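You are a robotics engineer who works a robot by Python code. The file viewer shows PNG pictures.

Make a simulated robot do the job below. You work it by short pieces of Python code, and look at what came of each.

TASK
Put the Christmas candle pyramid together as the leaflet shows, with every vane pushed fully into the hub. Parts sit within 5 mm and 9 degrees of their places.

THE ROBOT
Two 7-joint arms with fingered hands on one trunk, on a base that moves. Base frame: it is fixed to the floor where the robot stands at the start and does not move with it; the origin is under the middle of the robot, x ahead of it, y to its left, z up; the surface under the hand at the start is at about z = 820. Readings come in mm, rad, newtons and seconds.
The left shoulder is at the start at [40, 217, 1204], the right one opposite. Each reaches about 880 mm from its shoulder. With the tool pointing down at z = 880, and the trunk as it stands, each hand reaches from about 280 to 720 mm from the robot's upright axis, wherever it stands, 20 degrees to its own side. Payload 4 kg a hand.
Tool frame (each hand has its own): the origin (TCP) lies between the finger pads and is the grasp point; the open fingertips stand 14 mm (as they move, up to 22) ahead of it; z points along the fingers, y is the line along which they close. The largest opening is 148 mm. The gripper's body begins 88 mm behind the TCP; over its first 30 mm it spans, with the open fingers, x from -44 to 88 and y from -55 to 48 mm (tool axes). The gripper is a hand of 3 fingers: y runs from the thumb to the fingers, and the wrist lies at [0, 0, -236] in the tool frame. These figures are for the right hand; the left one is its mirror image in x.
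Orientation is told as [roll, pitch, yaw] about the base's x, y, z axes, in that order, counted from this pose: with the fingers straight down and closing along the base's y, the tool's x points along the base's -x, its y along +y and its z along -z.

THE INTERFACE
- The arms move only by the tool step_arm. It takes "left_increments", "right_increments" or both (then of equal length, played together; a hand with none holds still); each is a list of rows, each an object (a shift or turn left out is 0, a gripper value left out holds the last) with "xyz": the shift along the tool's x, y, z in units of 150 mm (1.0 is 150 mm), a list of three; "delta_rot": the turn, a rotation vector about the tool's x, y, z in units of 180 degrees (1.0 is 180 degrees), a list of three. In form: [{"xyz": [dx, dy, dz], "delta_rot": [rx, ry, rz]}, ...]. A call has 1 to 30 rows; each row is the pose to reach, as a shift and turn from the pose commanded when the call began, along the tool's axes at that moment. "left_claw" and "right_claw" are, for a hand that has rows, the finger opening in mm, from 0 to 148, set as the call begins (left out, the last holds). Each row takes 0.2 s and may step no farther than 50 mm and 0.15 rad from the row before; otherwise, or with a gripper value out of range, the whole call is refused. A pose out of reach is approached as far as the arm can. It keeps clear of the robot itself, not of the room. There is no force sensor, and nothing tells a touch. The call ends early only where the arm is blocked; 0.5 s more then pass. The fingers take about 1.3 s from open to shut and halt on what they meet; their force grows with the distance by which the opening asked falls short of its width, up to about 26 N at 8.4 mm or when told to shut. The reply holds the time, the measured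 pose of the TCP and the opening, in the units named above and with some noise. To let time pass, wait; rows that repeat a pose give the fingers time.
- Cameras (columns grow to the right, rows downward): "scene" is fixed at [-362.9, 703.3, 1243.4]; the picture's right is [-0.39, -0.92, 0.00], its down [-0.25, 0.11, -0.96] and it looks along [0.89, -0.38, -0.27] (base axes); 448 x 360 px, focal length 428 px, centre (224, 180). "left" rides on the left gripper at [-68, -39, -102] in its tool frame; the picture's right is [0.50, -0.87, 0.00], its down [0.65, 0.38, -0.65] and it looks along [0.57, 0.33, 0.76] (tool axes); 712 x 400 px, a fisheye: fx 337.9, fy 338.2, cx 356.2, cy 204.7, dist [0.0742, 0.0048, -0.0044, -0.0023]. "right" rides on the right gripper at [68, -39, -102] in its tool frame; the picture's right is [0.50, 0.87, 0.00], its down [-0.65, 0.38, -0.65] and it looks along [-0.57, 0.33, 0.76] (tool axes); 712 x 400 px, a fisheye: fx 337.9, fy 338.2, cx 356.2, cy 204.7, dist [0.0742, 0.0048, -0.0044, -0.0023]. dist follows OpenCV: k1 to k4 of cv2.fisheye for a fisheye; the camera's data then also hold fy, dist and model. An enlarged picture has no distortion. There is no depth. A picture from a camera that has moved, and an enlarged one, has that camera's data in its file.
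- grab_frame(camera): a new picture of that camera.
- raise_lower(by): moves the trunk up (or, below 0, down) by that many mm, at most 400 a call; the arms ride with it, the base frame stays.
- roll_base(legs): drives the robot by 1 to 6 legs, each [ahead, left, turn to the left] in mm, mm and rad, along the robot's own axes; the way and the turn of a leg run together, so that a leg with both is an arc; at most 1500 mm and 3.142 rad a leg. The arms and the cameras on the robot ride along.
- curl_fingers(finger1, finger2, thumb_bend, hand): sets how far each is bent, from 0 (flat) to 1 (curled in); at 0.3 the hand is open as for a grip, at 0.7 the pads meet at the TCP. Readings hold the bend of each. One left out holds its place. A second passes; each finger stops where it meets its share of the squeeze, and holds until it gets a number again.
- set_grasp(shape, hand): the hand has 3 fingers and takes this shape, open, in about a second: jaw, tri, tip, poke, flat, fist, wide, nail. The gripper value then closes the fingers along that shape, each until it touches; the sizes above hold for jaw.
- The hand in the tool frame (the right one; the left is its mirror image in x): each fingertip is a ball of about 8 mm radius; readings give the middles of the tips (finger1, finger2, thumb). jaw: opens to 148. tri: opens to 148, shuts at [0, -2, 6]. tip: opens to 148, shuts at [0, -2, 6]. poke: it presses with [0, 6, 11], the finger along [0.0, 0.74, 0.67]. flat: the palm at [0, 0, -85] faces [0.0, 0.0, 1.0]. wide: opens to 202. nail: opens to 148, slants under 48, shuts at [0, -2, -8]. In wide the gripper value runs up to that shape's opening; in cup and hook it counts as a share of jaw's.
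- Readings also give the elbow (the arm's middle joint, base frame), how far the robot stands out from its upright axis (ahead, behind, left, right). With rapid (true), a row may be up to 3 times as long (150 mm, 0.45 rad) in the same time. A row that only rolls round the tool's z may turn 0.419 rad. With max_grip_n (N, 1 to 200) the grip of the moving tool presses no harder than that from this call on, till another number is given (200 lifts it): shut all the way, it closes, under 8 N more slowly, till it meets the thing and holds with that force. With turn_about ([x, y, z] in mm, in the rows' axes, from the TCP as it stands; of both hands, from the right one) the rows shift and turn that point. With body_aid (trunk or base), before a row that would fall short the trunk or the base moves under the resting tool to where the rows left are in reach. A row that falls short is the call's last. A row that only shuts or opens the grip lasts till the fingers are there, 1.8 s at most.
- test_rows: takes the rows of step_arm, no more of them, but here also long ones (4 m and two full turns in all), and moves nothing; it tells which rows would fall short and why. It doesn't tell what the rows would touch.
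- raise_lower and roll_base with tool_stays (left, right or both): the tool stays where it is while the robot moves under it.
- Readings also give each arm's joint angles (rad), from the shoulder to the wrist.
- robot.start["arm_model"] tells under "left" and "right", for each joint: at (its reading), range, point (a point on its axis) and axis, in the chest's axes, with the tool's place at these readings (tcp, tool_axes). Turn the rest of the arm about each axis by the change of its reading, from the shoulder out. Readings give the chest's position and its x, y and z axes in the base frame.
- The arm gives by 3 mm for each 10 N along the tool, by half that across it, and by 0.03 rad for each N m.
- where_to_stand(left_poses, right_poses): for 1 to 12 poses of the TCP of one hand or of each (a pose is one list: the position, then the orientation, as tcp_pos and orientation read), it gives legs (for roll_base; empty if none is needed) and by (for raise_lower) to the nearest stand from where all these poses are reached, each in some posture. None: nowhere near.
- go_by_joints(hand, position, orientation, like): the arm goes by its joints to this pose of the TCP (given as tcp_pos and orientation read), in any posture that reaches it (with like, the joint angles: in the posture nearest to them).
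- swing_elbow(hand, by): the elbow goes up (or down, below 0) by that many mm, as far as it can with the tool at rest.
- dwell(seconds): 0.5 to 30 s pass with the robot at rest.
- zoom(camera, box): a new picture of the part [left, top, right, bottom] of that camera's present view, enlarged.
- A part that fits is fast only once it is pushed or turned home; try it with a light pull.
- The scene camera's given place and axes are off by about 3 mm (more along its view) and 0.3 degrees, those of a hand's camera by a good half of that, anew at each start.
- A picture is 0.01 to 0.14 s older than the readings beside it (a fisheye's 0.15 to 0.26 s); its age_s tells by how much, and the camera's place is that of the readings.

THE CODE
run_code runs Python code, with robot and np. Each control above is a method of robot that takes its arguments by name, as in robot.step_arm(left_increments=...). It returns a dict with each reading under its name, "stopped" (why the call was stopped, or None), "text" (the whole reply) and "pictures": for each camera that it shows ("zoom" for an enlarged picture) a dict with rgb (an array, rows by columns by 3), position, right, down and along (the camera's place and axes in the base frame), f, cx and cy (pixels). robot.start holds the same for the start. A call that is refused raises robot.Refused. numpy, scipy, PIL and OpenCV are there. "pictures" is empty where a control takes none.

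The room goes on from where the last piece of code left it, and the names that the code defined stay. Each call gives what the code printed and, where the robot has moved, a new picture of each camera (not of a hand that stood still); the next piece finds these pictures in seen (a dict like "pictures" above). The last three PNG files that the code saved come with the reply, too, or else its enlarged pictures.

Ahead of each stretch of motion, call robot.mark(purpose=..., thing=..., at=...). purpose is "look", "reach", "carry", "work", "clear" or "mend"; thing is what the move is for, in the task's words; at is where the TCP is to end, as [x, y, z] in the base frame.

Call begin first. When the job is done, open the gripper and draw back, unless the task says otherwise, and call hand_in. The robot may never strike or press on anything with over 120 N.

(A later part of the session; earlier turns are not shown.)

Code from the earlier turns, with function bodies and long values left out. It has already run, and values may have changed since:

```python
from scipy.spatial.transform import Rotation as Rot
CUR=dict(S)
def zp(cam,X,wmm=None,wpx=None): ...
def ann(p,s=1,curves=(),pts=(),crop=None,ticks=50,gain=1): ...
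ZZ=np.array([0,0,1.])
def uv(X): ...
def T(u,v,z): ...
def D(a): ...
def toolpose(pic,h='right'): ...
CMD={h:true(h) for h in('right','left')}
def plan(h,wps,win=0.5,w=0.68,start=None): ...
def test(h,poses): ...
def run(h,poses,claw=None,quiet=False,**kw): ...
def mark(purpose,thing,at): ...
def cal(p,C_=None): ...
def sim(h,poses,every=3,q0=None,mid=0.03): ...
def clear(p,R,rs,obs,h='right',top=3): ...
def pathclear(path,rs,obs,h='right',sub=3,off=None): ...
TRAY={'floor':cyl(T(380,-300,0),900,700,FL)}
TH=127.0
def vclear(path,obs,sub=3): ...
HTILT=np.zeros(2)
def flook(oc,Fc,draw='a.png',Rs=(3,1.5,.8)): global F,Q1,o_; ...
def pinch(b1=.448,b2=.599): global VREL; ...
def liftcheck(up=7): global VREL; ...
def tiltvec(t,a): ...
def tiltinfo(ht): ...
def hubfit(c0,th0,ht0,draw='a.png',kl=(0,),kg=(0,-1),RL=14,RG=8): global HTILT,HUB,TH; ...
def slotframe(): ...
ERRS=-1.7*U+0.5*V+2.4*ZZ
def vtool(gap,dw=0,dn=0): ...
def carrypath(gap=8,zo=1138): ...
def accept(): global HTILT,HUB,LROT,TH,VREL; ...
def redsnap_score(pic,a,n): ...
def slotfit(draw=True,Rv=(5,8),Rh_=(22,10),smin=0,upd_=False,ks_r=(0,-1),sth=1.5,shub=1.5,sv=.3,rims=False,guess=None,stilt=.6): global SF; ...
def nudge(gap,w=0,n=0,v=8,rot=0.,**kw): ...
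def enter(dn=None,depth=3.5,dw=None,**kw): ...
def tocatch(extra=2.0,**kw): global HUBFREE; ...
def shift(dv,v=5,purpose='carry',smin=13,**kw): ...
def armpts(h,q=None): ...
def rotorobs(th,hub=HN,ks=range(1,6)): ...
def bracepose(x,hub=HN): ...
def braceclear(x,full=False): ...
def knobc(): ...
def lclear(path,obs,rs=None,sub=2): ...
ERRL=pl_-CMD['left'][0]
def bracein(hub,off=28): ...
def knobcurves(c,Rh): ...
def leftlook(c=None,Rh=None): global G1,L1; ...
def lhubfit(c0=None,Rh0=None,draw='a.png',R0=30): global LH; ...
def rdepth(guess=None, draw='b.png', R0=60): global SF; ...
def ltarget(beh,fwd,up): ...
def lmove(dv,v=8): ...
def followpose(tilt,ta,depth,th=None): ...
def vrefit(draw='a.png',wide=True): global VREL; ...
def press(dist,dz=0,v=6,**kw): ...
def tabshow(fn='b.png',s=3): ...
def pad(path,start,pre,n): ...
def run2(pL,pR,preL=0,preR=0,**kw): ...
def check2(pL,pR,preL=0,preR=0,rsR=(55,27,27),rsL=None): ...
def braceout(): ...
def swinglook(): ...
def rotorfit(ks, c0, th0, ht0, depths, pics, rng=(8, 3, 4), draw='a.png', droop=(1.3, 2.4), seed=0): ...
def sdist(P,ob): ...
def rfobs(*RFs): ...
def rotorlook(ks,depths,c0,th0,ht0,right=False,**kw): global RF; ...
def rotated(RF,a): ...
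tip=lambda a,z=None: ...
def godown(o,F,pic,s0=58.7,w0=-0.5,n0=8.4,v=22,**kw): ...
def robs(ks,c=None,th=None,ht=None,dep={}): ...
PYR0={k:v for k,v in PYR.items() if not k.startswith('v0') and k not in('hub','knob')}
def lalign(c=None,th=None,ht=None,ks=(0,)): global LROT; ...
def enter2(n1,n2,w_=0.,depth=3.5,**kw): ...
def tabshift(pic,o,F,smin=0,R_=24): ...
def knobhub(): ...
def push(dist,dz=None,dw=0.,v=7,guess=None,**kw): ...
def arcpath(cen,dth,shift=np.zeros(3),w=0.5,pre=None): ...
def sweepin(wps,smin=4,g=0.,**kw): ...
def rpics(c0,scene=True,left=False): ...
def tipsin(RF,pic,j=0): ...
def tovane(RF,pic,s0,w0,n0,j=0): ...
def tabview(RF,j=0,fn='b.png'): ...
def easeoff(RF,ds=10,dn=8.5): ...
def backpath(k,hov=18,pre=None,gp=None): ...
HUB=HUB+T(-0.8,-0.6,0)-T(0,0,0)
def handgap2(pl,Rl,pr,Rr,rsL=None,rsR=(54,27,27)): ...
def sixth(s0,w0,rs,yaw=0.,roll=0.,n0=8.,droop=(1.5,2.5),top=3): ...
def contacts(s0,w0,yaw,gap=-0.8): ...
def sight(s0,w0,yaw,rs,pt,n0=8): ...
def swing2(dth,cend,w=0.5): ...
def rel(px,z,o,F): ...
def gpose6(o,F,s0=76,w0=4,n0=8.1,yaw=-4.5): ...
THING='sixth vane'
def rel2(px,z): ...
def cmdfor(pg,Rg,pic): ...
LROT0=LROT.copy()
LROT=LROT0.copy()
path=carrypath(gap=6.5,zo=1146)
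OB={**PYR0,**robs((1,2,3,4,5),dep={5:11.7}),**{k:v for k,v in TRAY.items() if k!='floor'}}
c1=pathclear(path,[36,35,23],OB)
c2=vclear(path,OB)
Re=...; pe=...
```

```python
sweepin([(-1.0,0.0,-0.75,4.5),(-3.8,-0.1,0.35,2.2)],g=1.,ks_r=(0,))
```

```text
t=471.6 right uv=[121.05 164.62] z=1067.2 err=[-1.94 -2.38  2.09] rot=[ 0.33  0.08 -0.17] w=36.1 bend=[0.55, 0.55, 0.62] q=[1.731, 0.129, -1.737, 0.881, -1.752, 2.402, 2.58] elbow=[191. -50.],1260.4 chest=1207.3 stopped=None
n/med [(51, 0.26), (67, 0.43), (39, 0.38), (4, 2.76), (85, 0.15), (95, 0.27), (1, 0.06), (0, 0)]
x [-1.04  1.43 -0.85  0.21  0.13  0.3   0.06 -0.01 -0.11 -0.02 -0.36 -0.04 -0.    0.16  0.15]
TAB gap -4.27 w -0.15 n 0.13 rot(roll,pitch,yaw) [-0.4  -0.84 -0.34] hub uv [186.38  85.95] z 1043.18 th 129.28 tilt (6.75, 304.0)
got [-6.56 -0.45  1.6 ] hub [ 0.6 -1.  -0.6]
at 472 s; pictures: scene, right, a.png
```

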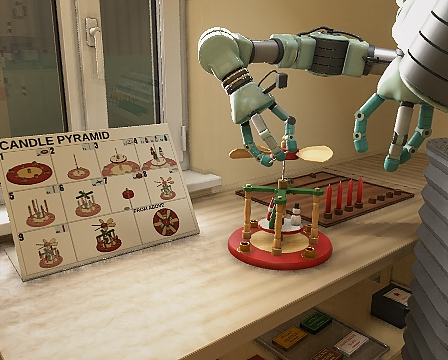

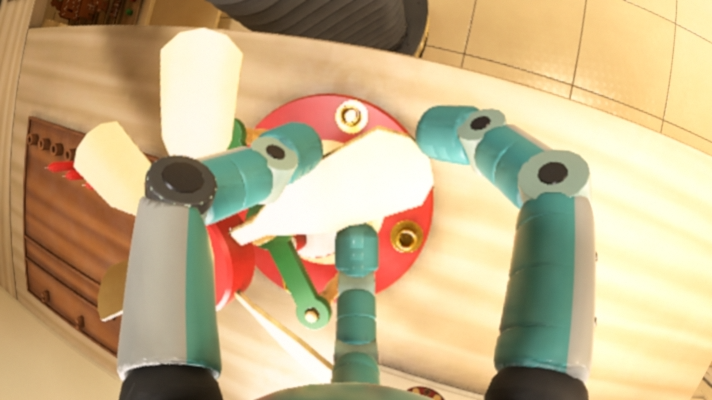

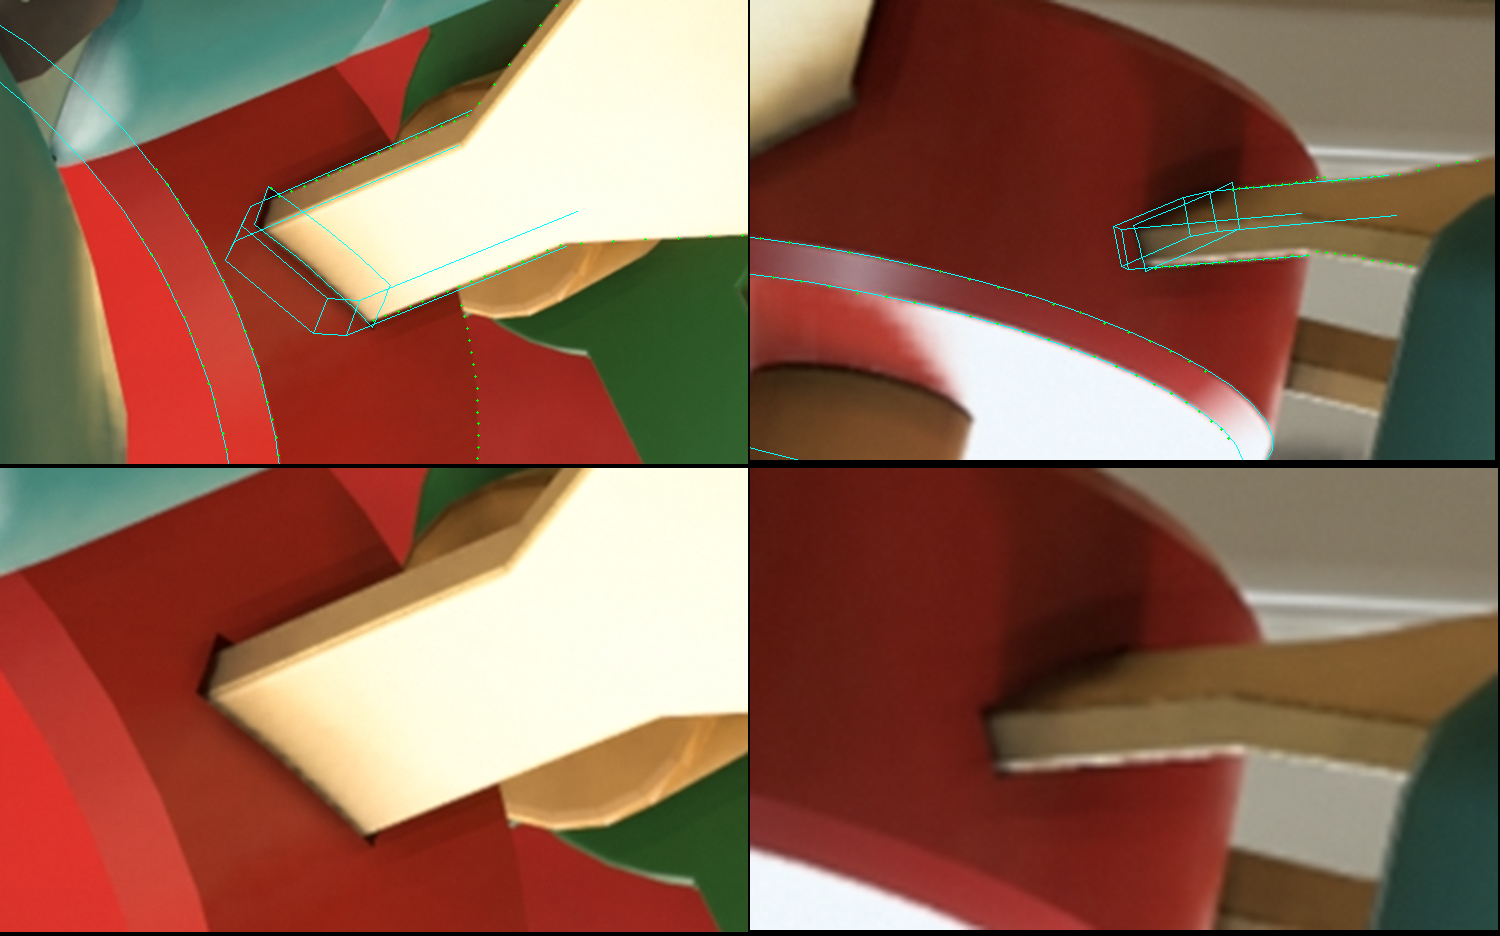

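```python
accept()
pL,pb,Rb,back=bracein(knobhub()+D(307)*1.5,off=26)
OB={**PYR0,**robs((1,2,3,4,5),dep={5:11.7}),'held':('plate',SF['o'],SF['F'])}; cl=lclear(pL,OB); print(cl); r=test('left',pL)
pr,Rr=toolpose(CUR['right']); print(handgap2(pb+ERRL+ZZ*2,Rb,pr-SF['Fs'][:,0]*18,Rr,rsR=(36,35,23)))
if cl[0][0]>5 and 'every row' in r['text']:
    mark('reach','steady the hub by its knob',pb); run('left',pL); lhubfit()
```

```text
[(9.1, 'knob', 'tht', 13), (9.2, 'rupper', 'wrist', 13), (11.3, 'hub', 'f1t', 13), (23.3, 'rfore', 'body', 13), (23.6, 'V2', 'f1t', 13), (26.7, 'V1', 'f1m', 13), (33.7, 'V3', 'f1t', 13)]
14 rows: every row is in reach
left fingertips at the last pose, as now bent (base frame): [[456.0, 172.0, 1076.0], [503.0, 142.0, 1095.0], [465.0, 205.0, 1103.0]]
(28.1, 'thm', 'thp')
t=475.5 left uv=[186.88  52.31] z=1089.9 err=[-1.07 -1.8   0.32] rot=[ 0.07  0.06 -0.  ] w=27.7 bend=[0.67, 0.47, 0.56] q=[1.864, -0.056, -1.669, 1.951, -2.662, 1.716, 1.984] elbow=[-101.  226.],1311.0 chest=1207.9 stopped=None
n 182 med 0.16 x [-0.27 -1.88  2.03 -0.38 -0.08] f1: r 29.1 az 256 above top 21.4; behind(307) 18.4 fwd(37) -22.5
at 476 s; pictures: scene, left, a.png
```

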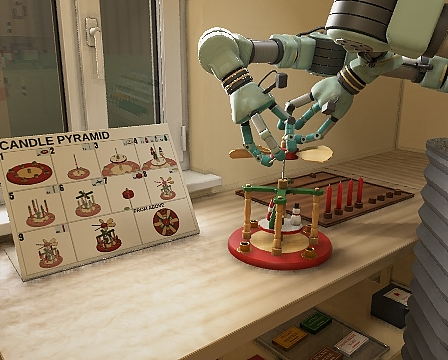

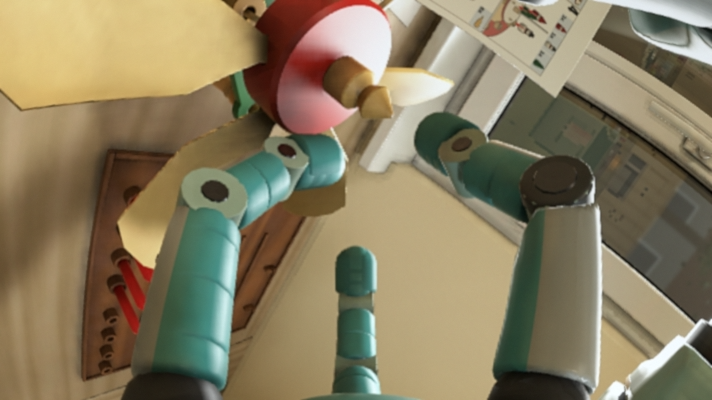

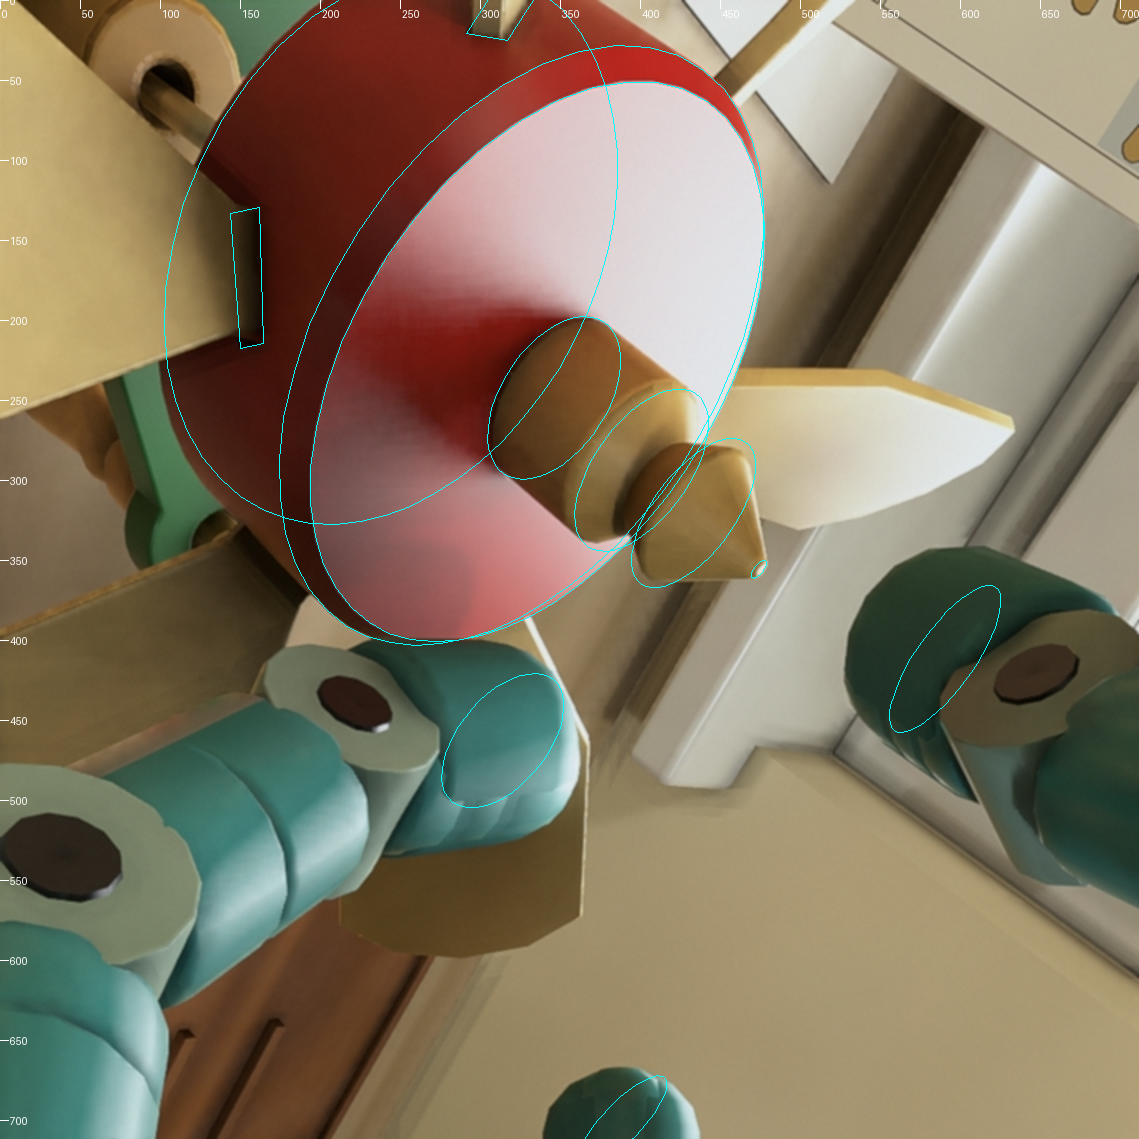

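```python
pt_=ltarget(18.3,-0.5,13.8); p,R=CMD['left']; path=plan('left',[(pt_+D(307)*2.-D(37)*7+ZZ*1,R,30),(pt_,R,15)],win=0.3)
print(lclear(path,OB)); test('left',path)
A_=armpts('right'); B_=armpts('left'); print([ (uv(a).round().tolist(),round(a[2])) for a in A_]); print([ (uv(a).round().tolist(),round(a[2])) for a in B_])
Sz=cal(zp('scene',(B_[5]+A_[2])/2,wpx=200)); ann(Sz,2.6).save('a.png')
```

```text
[(-2.5, 'knob', 'f1t', 6), (5.9, 'hub', 'f1t', 6), (7.9, 'rupper', 'wrist', 3), (18.1, 'V2', 'f1d', 6), (18.6, 'V3', 'f1t', 6), (19.7, 'rfore', 'body', 6), (21.7, 'V1', 'f1m', 6)]
7 rows: every row is in reach
left fingertips at the last pose, as now bent (base frame): [[470.0, 190.0, 1071.0], [516.0, 160.0, 1090.0], [478.0, 223.0, 1097.0]]
[([-123.0, -244.0], 1209), ([-73.0, -294.0], 1209), ([10.0, -223.0], 1226), ([184.0, -37.0], 1259), ([221.0, 49.0], 1264), ([237.0, 237.0], 1259), ([211.0, 221.0], 1214)]
[([-331.0, -39.0], 1209), ([-381.0, 11.0], 1209), ([-304.0, 82.0], 1239), ([-102.0, 227.0], 1306), ([-40.0, 158.0], 1295), ([35.0, -11.0], 1256), ([71.0, 4.0], 1217)]
at 476 s; pictures: scene, a.png
```

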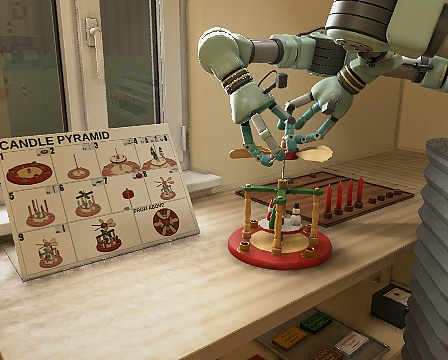

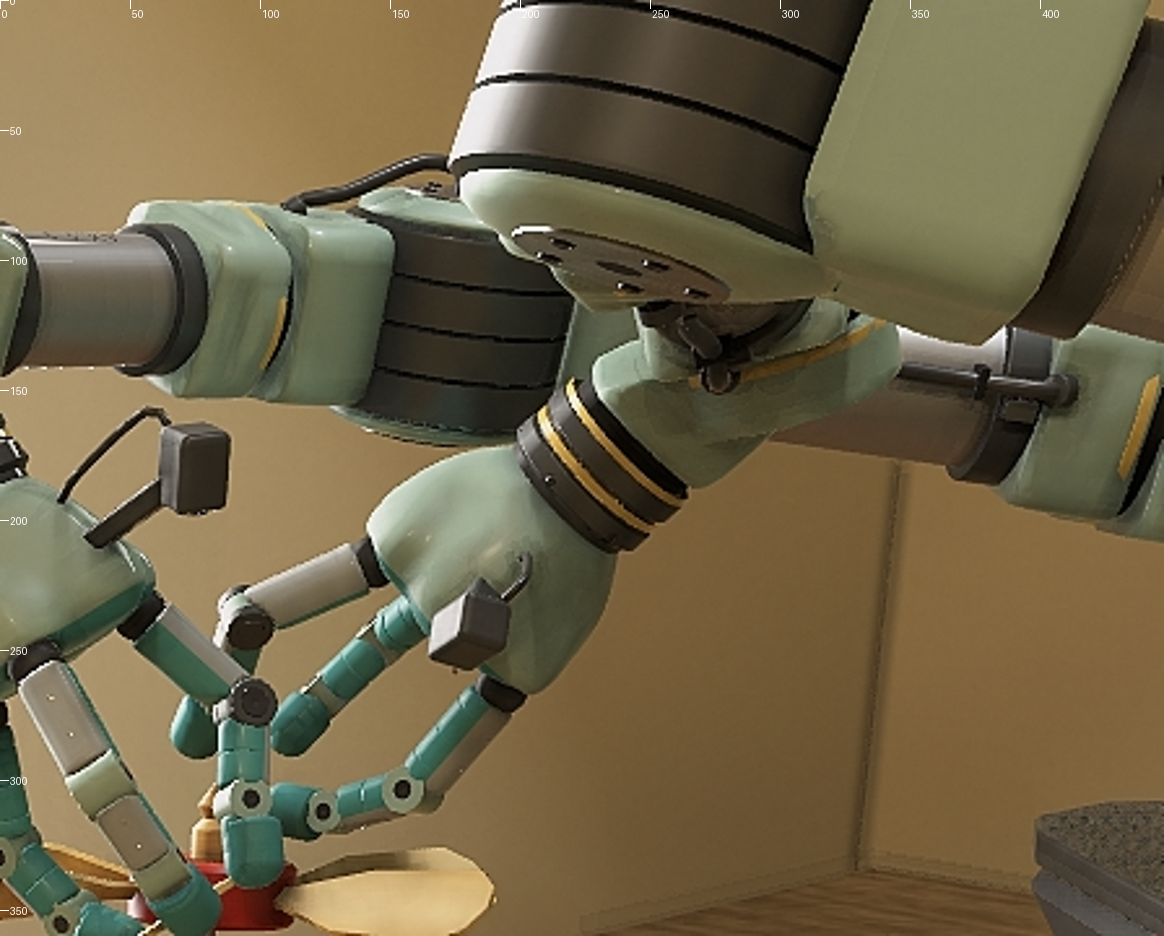

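```python
mark('reach','steady the hub by its knob',pt_); run('left',path); lhubfit(LH['c'],LH['Rh'],R0=16)
```

```text
t=477.3 left uv=[204.    66.72] z=1083.2 err=[-1.1  -1.36 -1.  ] rot=[ 0.07  0.07 -0.03] w=27.7 bend=[0.67, 0.47, 0.56] q=[1.834, -0.045, -1.677, 1.885, -2.66, 1.667, 1.941] elbow=[-106.  224.],1303.0 chest=1207.9 stopped=None
n 165 med 0.21 x [ 0.83 -0.09 -0.17 -0.16 -0.14] f1: r 17.1 az 304 above top 15.7; behind(307) 17.0 fwd(37) -1.0
at 477 s; pictures: scene, left, a.png
```

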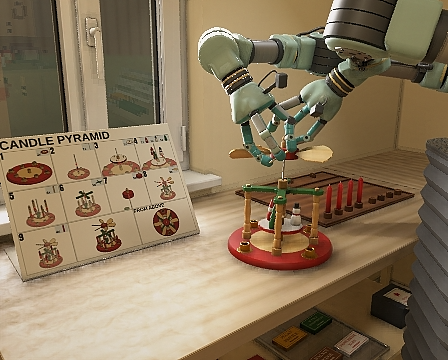

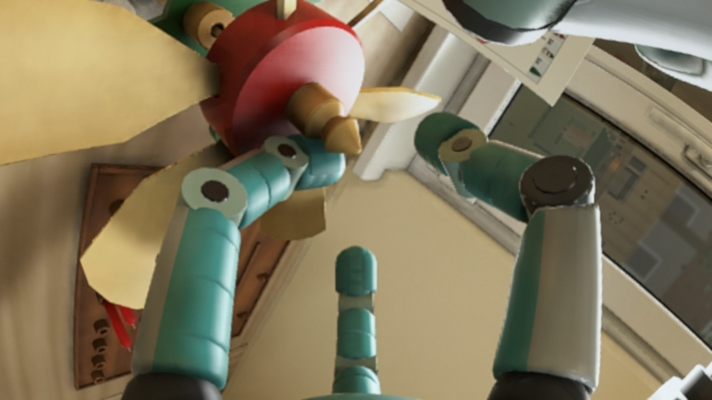

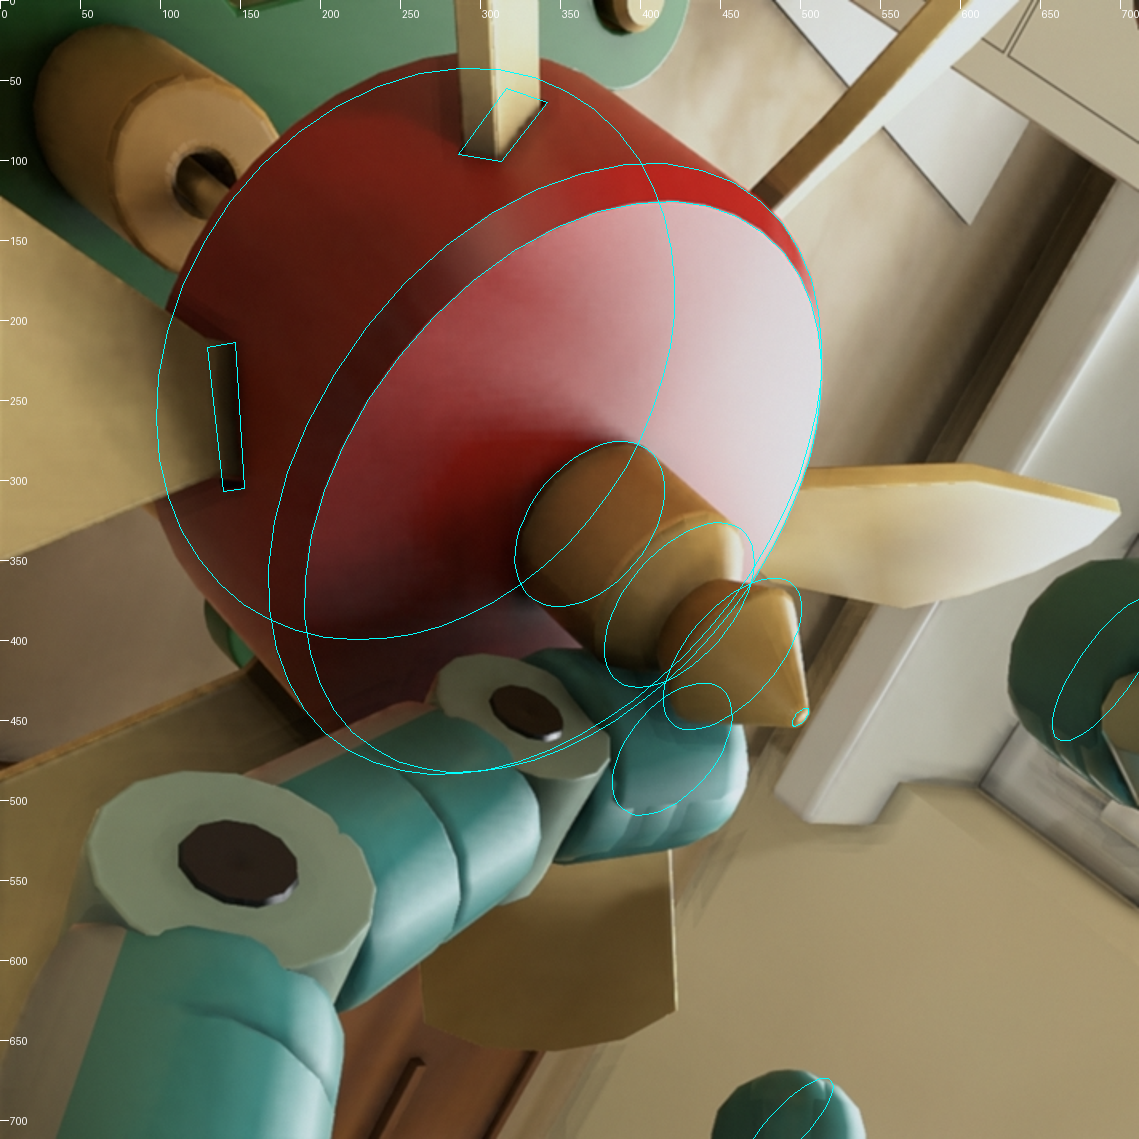

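```python
push(8,dz=-0.6,v=7)
```

```text
t=479.9 right uv=[127.37 159.05] z=1065.5 err=[-0.83 -1.5   1.99] rot=[ 0.32  0.17 -0.14] w=36.0 bend=[0.55, 0.55, 0.62] q=[1.731, 0.147, -1.737, 0.899, -1.752, 2.396, 2.581] elbow=[196. -53.],1260.6 chest=1207.9 stopped=None
vane moved [ 0.17 -0.24 -0.24  0.88 -0.88  0.65] n 75 med 0.37
tool in vane [76.74  6.12  7.41] tips [array([112.2,   7.4,   0.9]), array([ 59.2, -24.2,   2.9]), array([64.4, 25.3,  1.4])] gaps [-0.2, -2.4, -1.7] r [35.8 34.8 22.7]
vane az 128.7 pitch 8.3 slant 34.9 z at mouth 1047.1
depth 12.95 x [-0.    0.02  0.04 -0.    0.29 -0.2   3.08 -0.11  0.02  0.29  1.26  0.25] n [36, 39, 83] hub [187.   87.9] 1043.1
tilt (7.01, 311.0) th 129.6 [-12.3, 6.9, 6.4]
n 162 med 0.19 x [ 0.35 -0.12  0.1  -0.22  0.14] f1: r 17.1 az 303 above top 15.5; behind(307) 16.9 fwd(37) -1.2
at 480 s; pictures: scene, right, b.png, a.png
```

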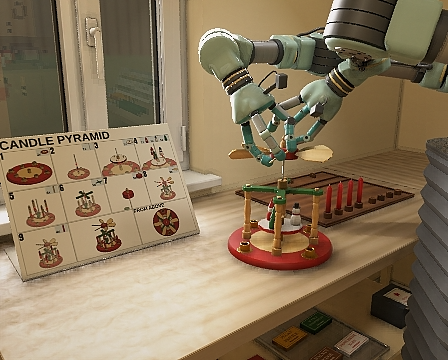

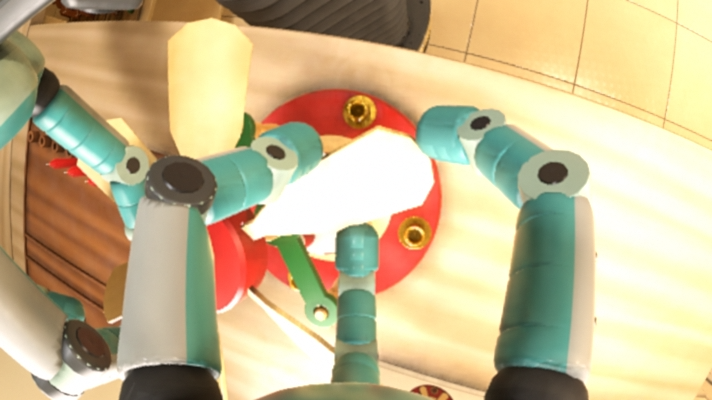

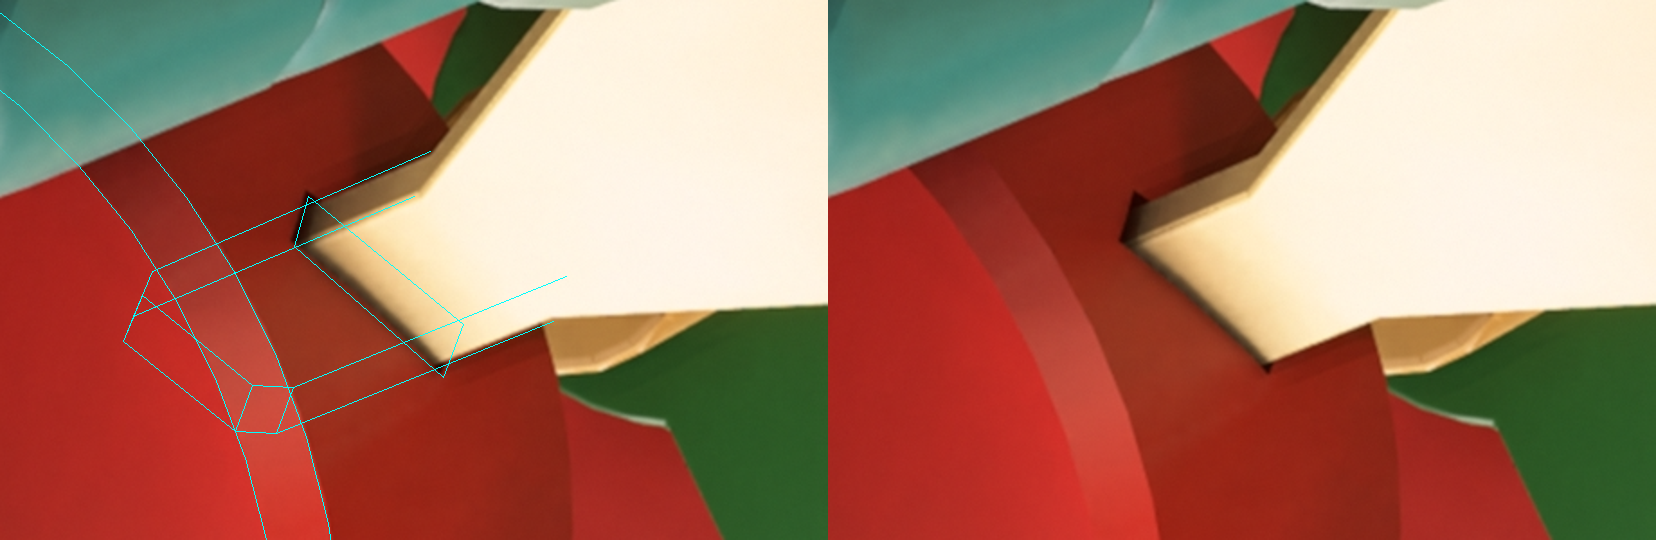

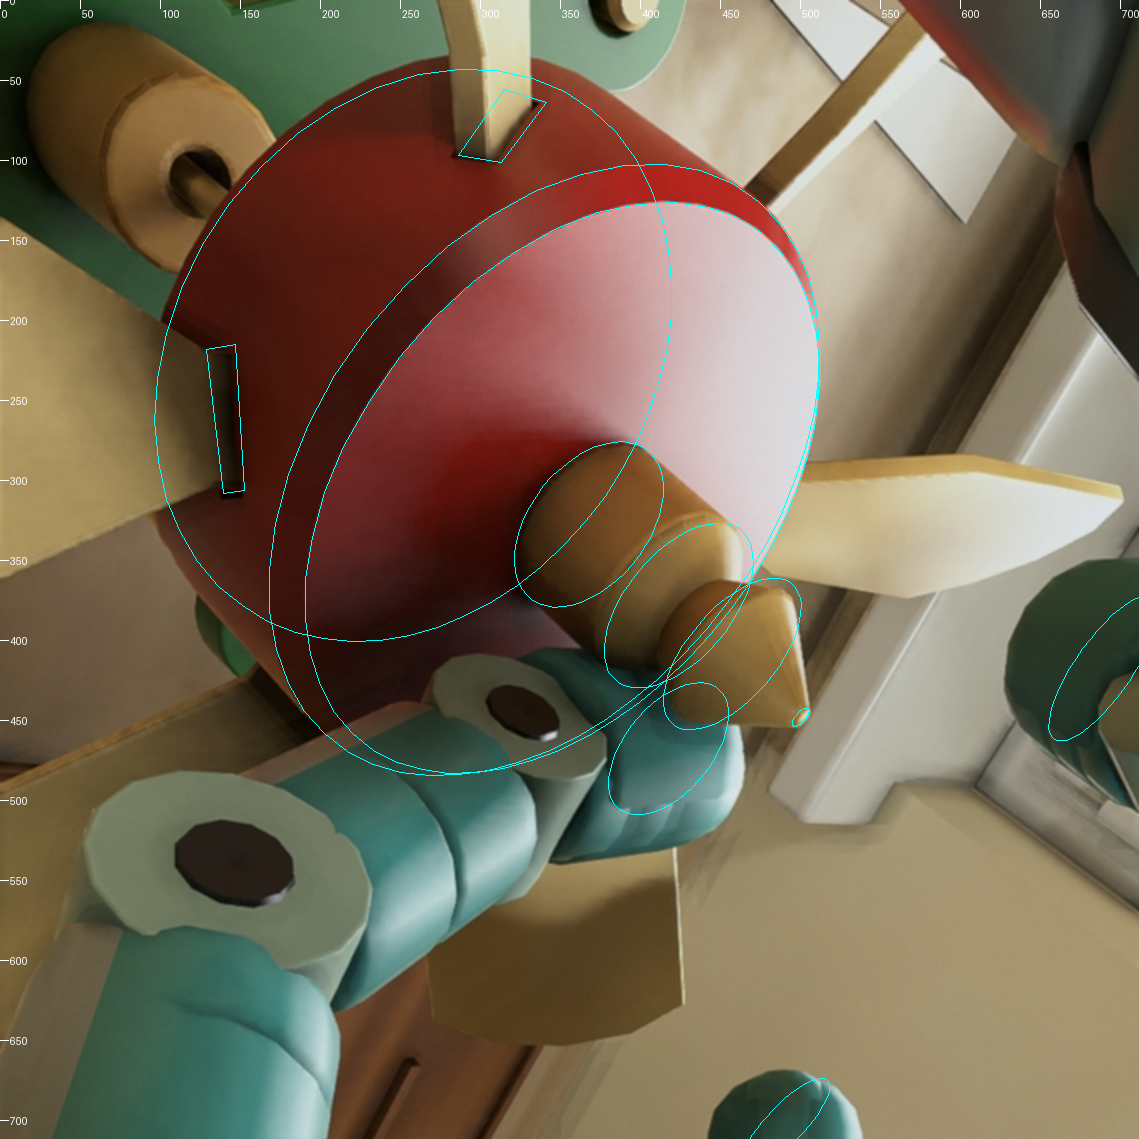

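```python
push(5.4,dz=-0.1,v=5,guess=17.3)
```

```text
t=481.5 right uv=[128.8  155.16] z=1064.1 err=[-2.82 -1.76  1.34] rot=[ 0.36  0.09 -0.17] w=36.0 bend=[0.55, 0.55, 0.62] q=[1.73, 0.161, -1.735, 0.916, -1.752, 2.391, 2.587] elbow=[200. -56.],1259.1 chest=1207.9 stopped=None
vane moved [-0.03  0.02  0.24 -0.33  0.68 -0.33] n 75 med 0.34
tool in vane [76.64  6.38  7.88] tips [array([112.2,   7.9,   1.8]), array([ 59.4, -24. ,   2.9]), array([64.3, 25.5,  1.8])] gaps [-0.1, -2.6, -1.4] r [35.8 34.8 22.7]
vane az 128.6 pitch 7.6 slant 34.6 z at mouth 1045.5
depth 15.22 x [-0.    0.1   0.17  0.15  0.24 -0.13 -2.08 -0.1   0.02  0.57  1.4  -0.16] n [26, 39, 84] hub [186.7  84.6] 1042.4
tilt (6.07, 312.0) th 129.4 [-12.3, 6.9, 6.4]
n 162 med 0.16 x [ 0.28  0.15 -0.   -0.66 -0.71] f1: r 17.3 az 302 above top 15.2; behind(307) 17.2 fwd(37) -1.6
at 481 s; pictures: scene, right, b.png, a.png
```

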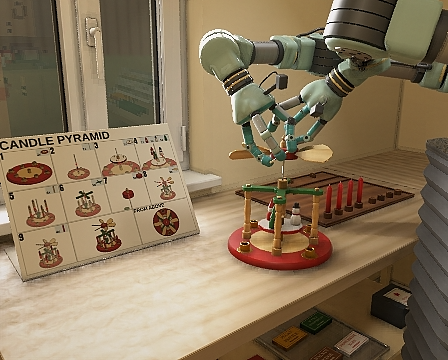

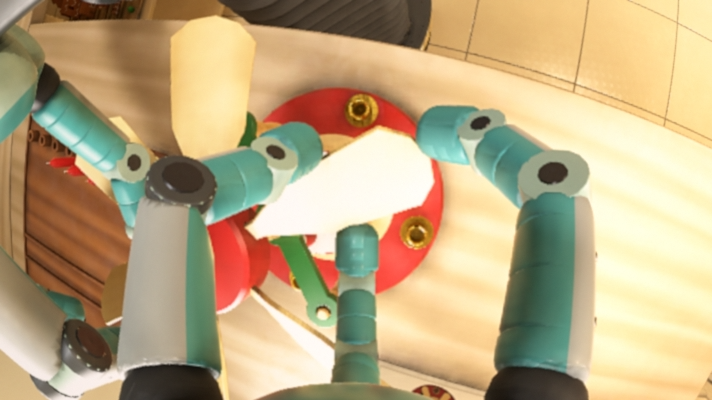

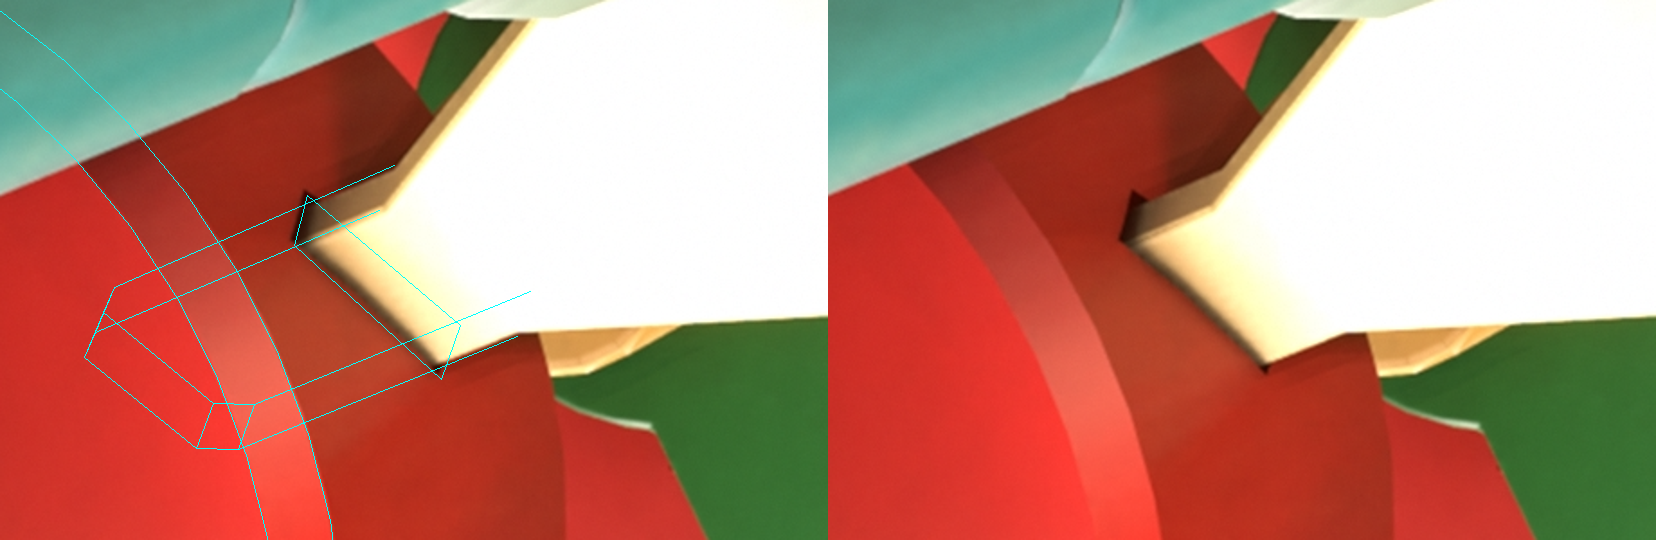

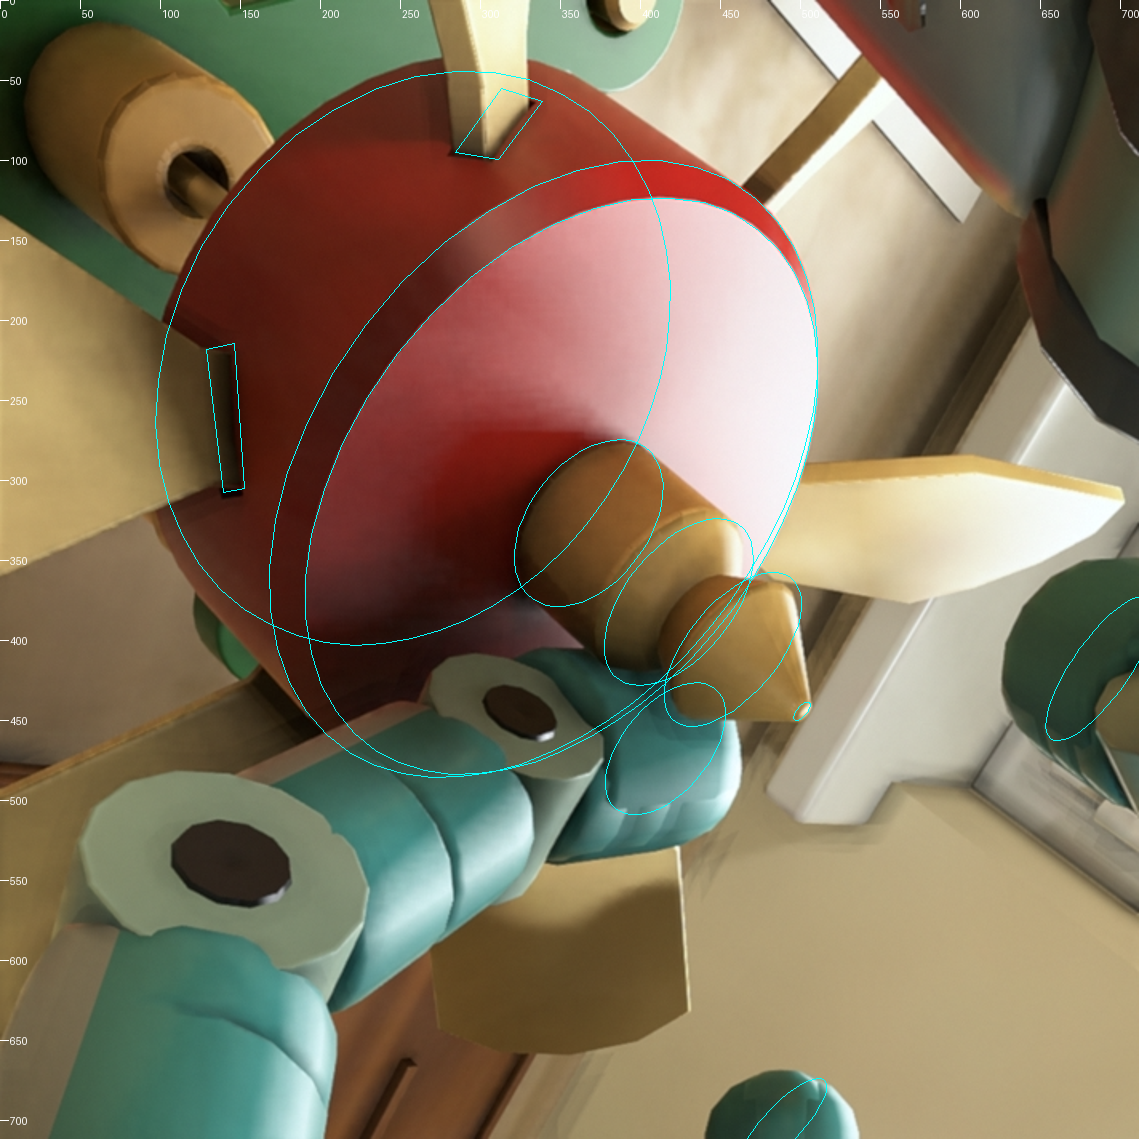

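```python
push(3.0,dz=0.0,v=5,guess=17.5)
```

```text
t=482.6 right uv=[131.72 152.46] z=1064.3 err=[-1.72 -1.89  1.89] rot=[ 0.32  0.25 -0.14] w=36.1 bend=[0.55, 0.55, 0.62] q=[1.73, 0.173, -1.733, 0.93, -1.752, 2.388, 2.59] elbow=[202. -61.],1260.4 chest=1207.9 stopped=None
vane moved [ 0.44 -0.65  0.19  0.24  0.09  0.7 ] n 73 med 0.32
tool in vane [76.28  6.37  7.76] tips [array([111.5,   7.8,   2.3]), array([ 59.6, -25.2,   2.2]), array([64.2, 25.6,  1.6])] gaps [-0.7, -1.4, -1.3] r [35.5 35.5 22.7]
vane az 129.4 pitch 8.0 slant 34.7 z at mouth 1045.4
depth 18.15 x [-0.02  0.04  0.08  0.06  0.26 -0.2   0.65 -0.1   0.01  0.68  1.76 -0.86] n [24, 39, 84] hub [187.9  86.4] 1042.8
tilt (5.72, 315.0) th 129.7 [-12.3, 6.9, 6.4]
n 160 med 0.17 x [ 0.5  -0.7   0.11 -0.44 -0.31] f1: r 16.6 az 302 above top 15.0; behind(307) 16.5 fwd(37) -1.4
at 483 s; pictures: scene, b.png, a.png
```

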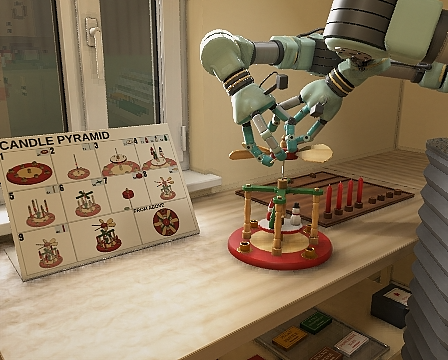

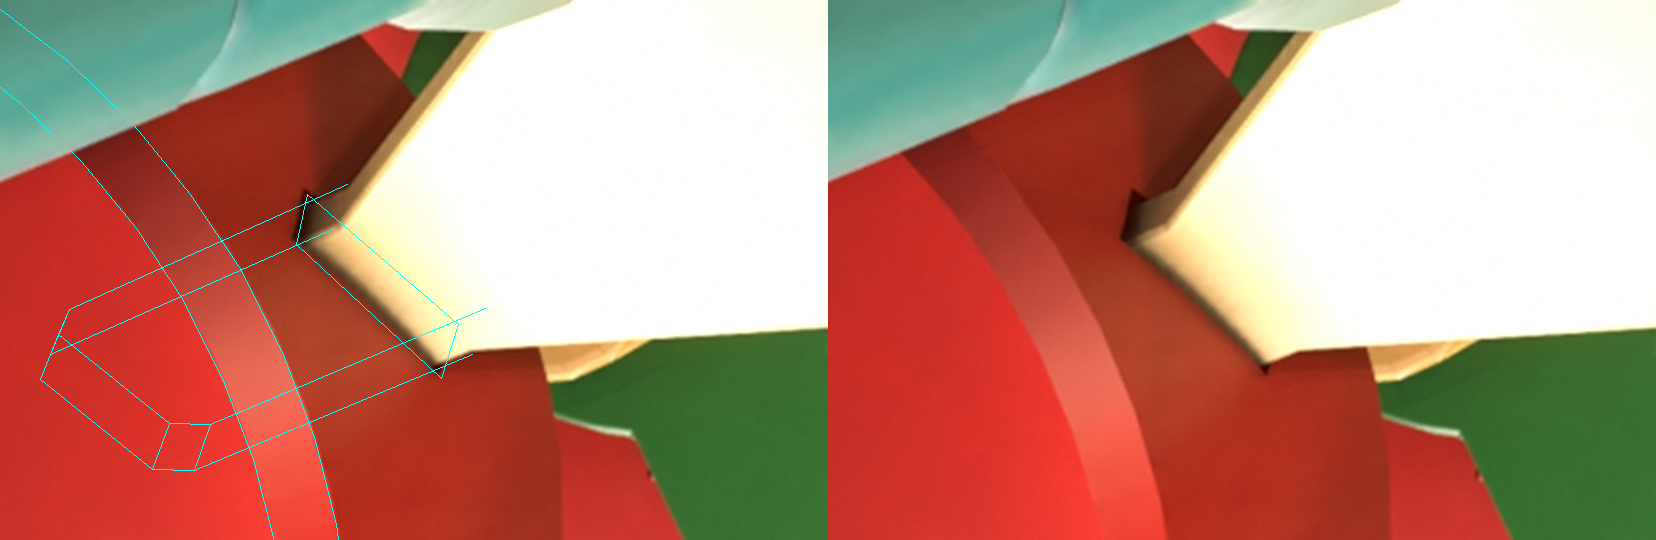

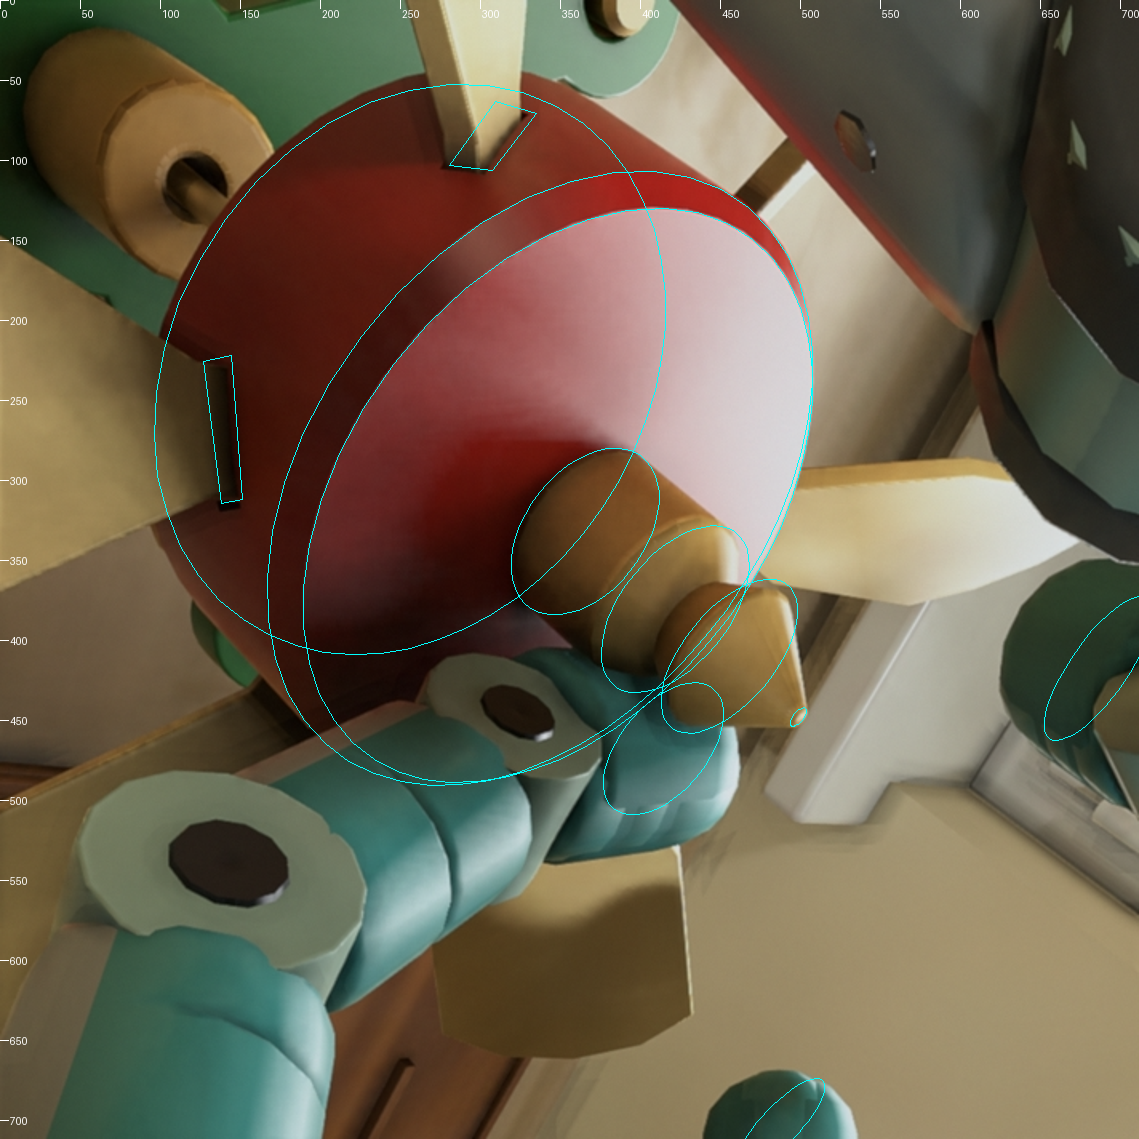

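```python
def holdpose(th,cen,tilt=(0,0)):
    # true tool pose that puts the held vane's slot at azimuth th, hub centre cen, with the given tilt
    Rh=Rot.from_rotvec([*tiltvec(*tilt),0]).as_matrix()@np.c_[D(th),D(th+90),ZZ]; M=Rh@SF['Rh'].T
    return cen+M@(SF['pt']-SF['c']),M@SF['Rt'],Rh
def holdcmd(th,cen,tilt=(0,0)):
    pt,Rt,Rh=holdpose(th,cen,tilt); p,R=CMD['right']; return p+pt-SF['pt'],Rt@SF['Rt'].T@R
c_s=SF['c'].copy(); c_e=T(181.5,97,c_s[2]+.8); t0=tiltinfo(SF['ht']); print(t0,SF['th'])
def swing3(th1,c_e,w=0.55):
    wps=[]; t0=tiltinfo(SF['ht']); c_s=SF['c']; n=10
    for f in np.arange(1,n+1)/n: wps.append((*holdcmd(SF['th']+(th1-SF['th'])*f,c_s+(c_e-c_s)*min(1,f*1.3),(t0[0]*max(0,1-f*1.5),t0[1])),100,w))
    return plan('right',wps,win=0.4)
pR=swing3(235.7,c_e); test('right',pR); q=sim('right',pR,every=3)
```

```text
(5.72, 315.0) 129.6970258094646
19 rows: right hand would fall short: row 13, 14, 15, 16, 17, 18, 19 (row 13: the arm would meet the other arm; short by 6.0 mm and 0.07 rad; the last pose is in reach with the trunk moved by -250.0 mm; with body_aid the robot looks for a place from which the rows are in reach)
right fingertips at the last pose, as now bent (base frame): [[409.0, 93.0, 1053.0], [401.0, 152.0, 1034.0], [440.0, 133.0, 1062.0]]
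0 [132. 152.] 1062.0 [ 1.73  0.13 -1.78  0.87 -1.75  2.41  2.51] e 0.0 elb [195. -49.] 1261.0 wr [243. 226.] 1257.0
3 [113. 134.] 1060.0 [ 1.79  0.1  -1.87  1.01 -1.77  2.42  2.33] e 0.0 elb [185. -42.] 1279.0 wr [191. 236.] 1258.0
6 [101. 110.] 1058.0 [ 1.85  0.08 -1.93  1.2  -1.79  2.37  2.19] e 0.0 elb [177. -41.] 1299.0 wr [136. 232.] 1256.0
9 [98. 84.] 1055.0 [ 1.91  0.08 -1.97  1.41 -1.82  2.31  2.08] e 0.0 elb [173. -46.] 1321.0 wr [ 86. 211.] 1253.0
12 [104.  58.] 1054.0 [ 1.98  0.1  -1.99  1.64 -1.86  2.22  1.97] e 0.0 elb [173. -56.] 1341.0 wr [ 49. 177.] 1250.0
15 [120.  35.] 1054.0 [ 2.04  0.15 -2.01  1.86 -1.93  2.12  1.87] e 0.0 elb [180. -77.] 1361.0 wr [ 29. 130.] 1250.0
18 [134.  23.] 1054.0 [ 2.08  0.2  -2.03  2.01 -1.99  2.04  1.79] e 0.0 elb [188. -96.] 1373.0 wr [25. 95.] 1250.0
at 483 s; pictures: scene
```

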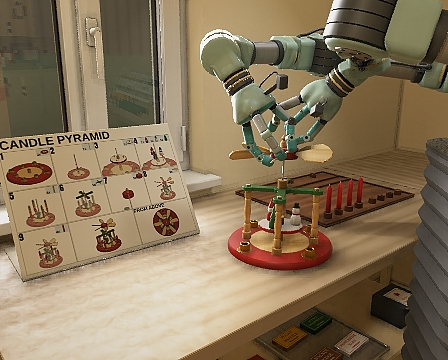

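```python
import inspect, time
from PIL import Image
for cam in ['scene','left','right']:
    r=robot.grab_frame(camera=cam); im=r['pictures'][cam]['rgb']; Image.fromarray(im).resize((im.shape[1]*2,im.shape[0]*2),Image.LANCZOS).save(f'now_{cam}.png')
```

```text
at 483 s; pictures: now_scene.png, now_left.png, now_right.png
```

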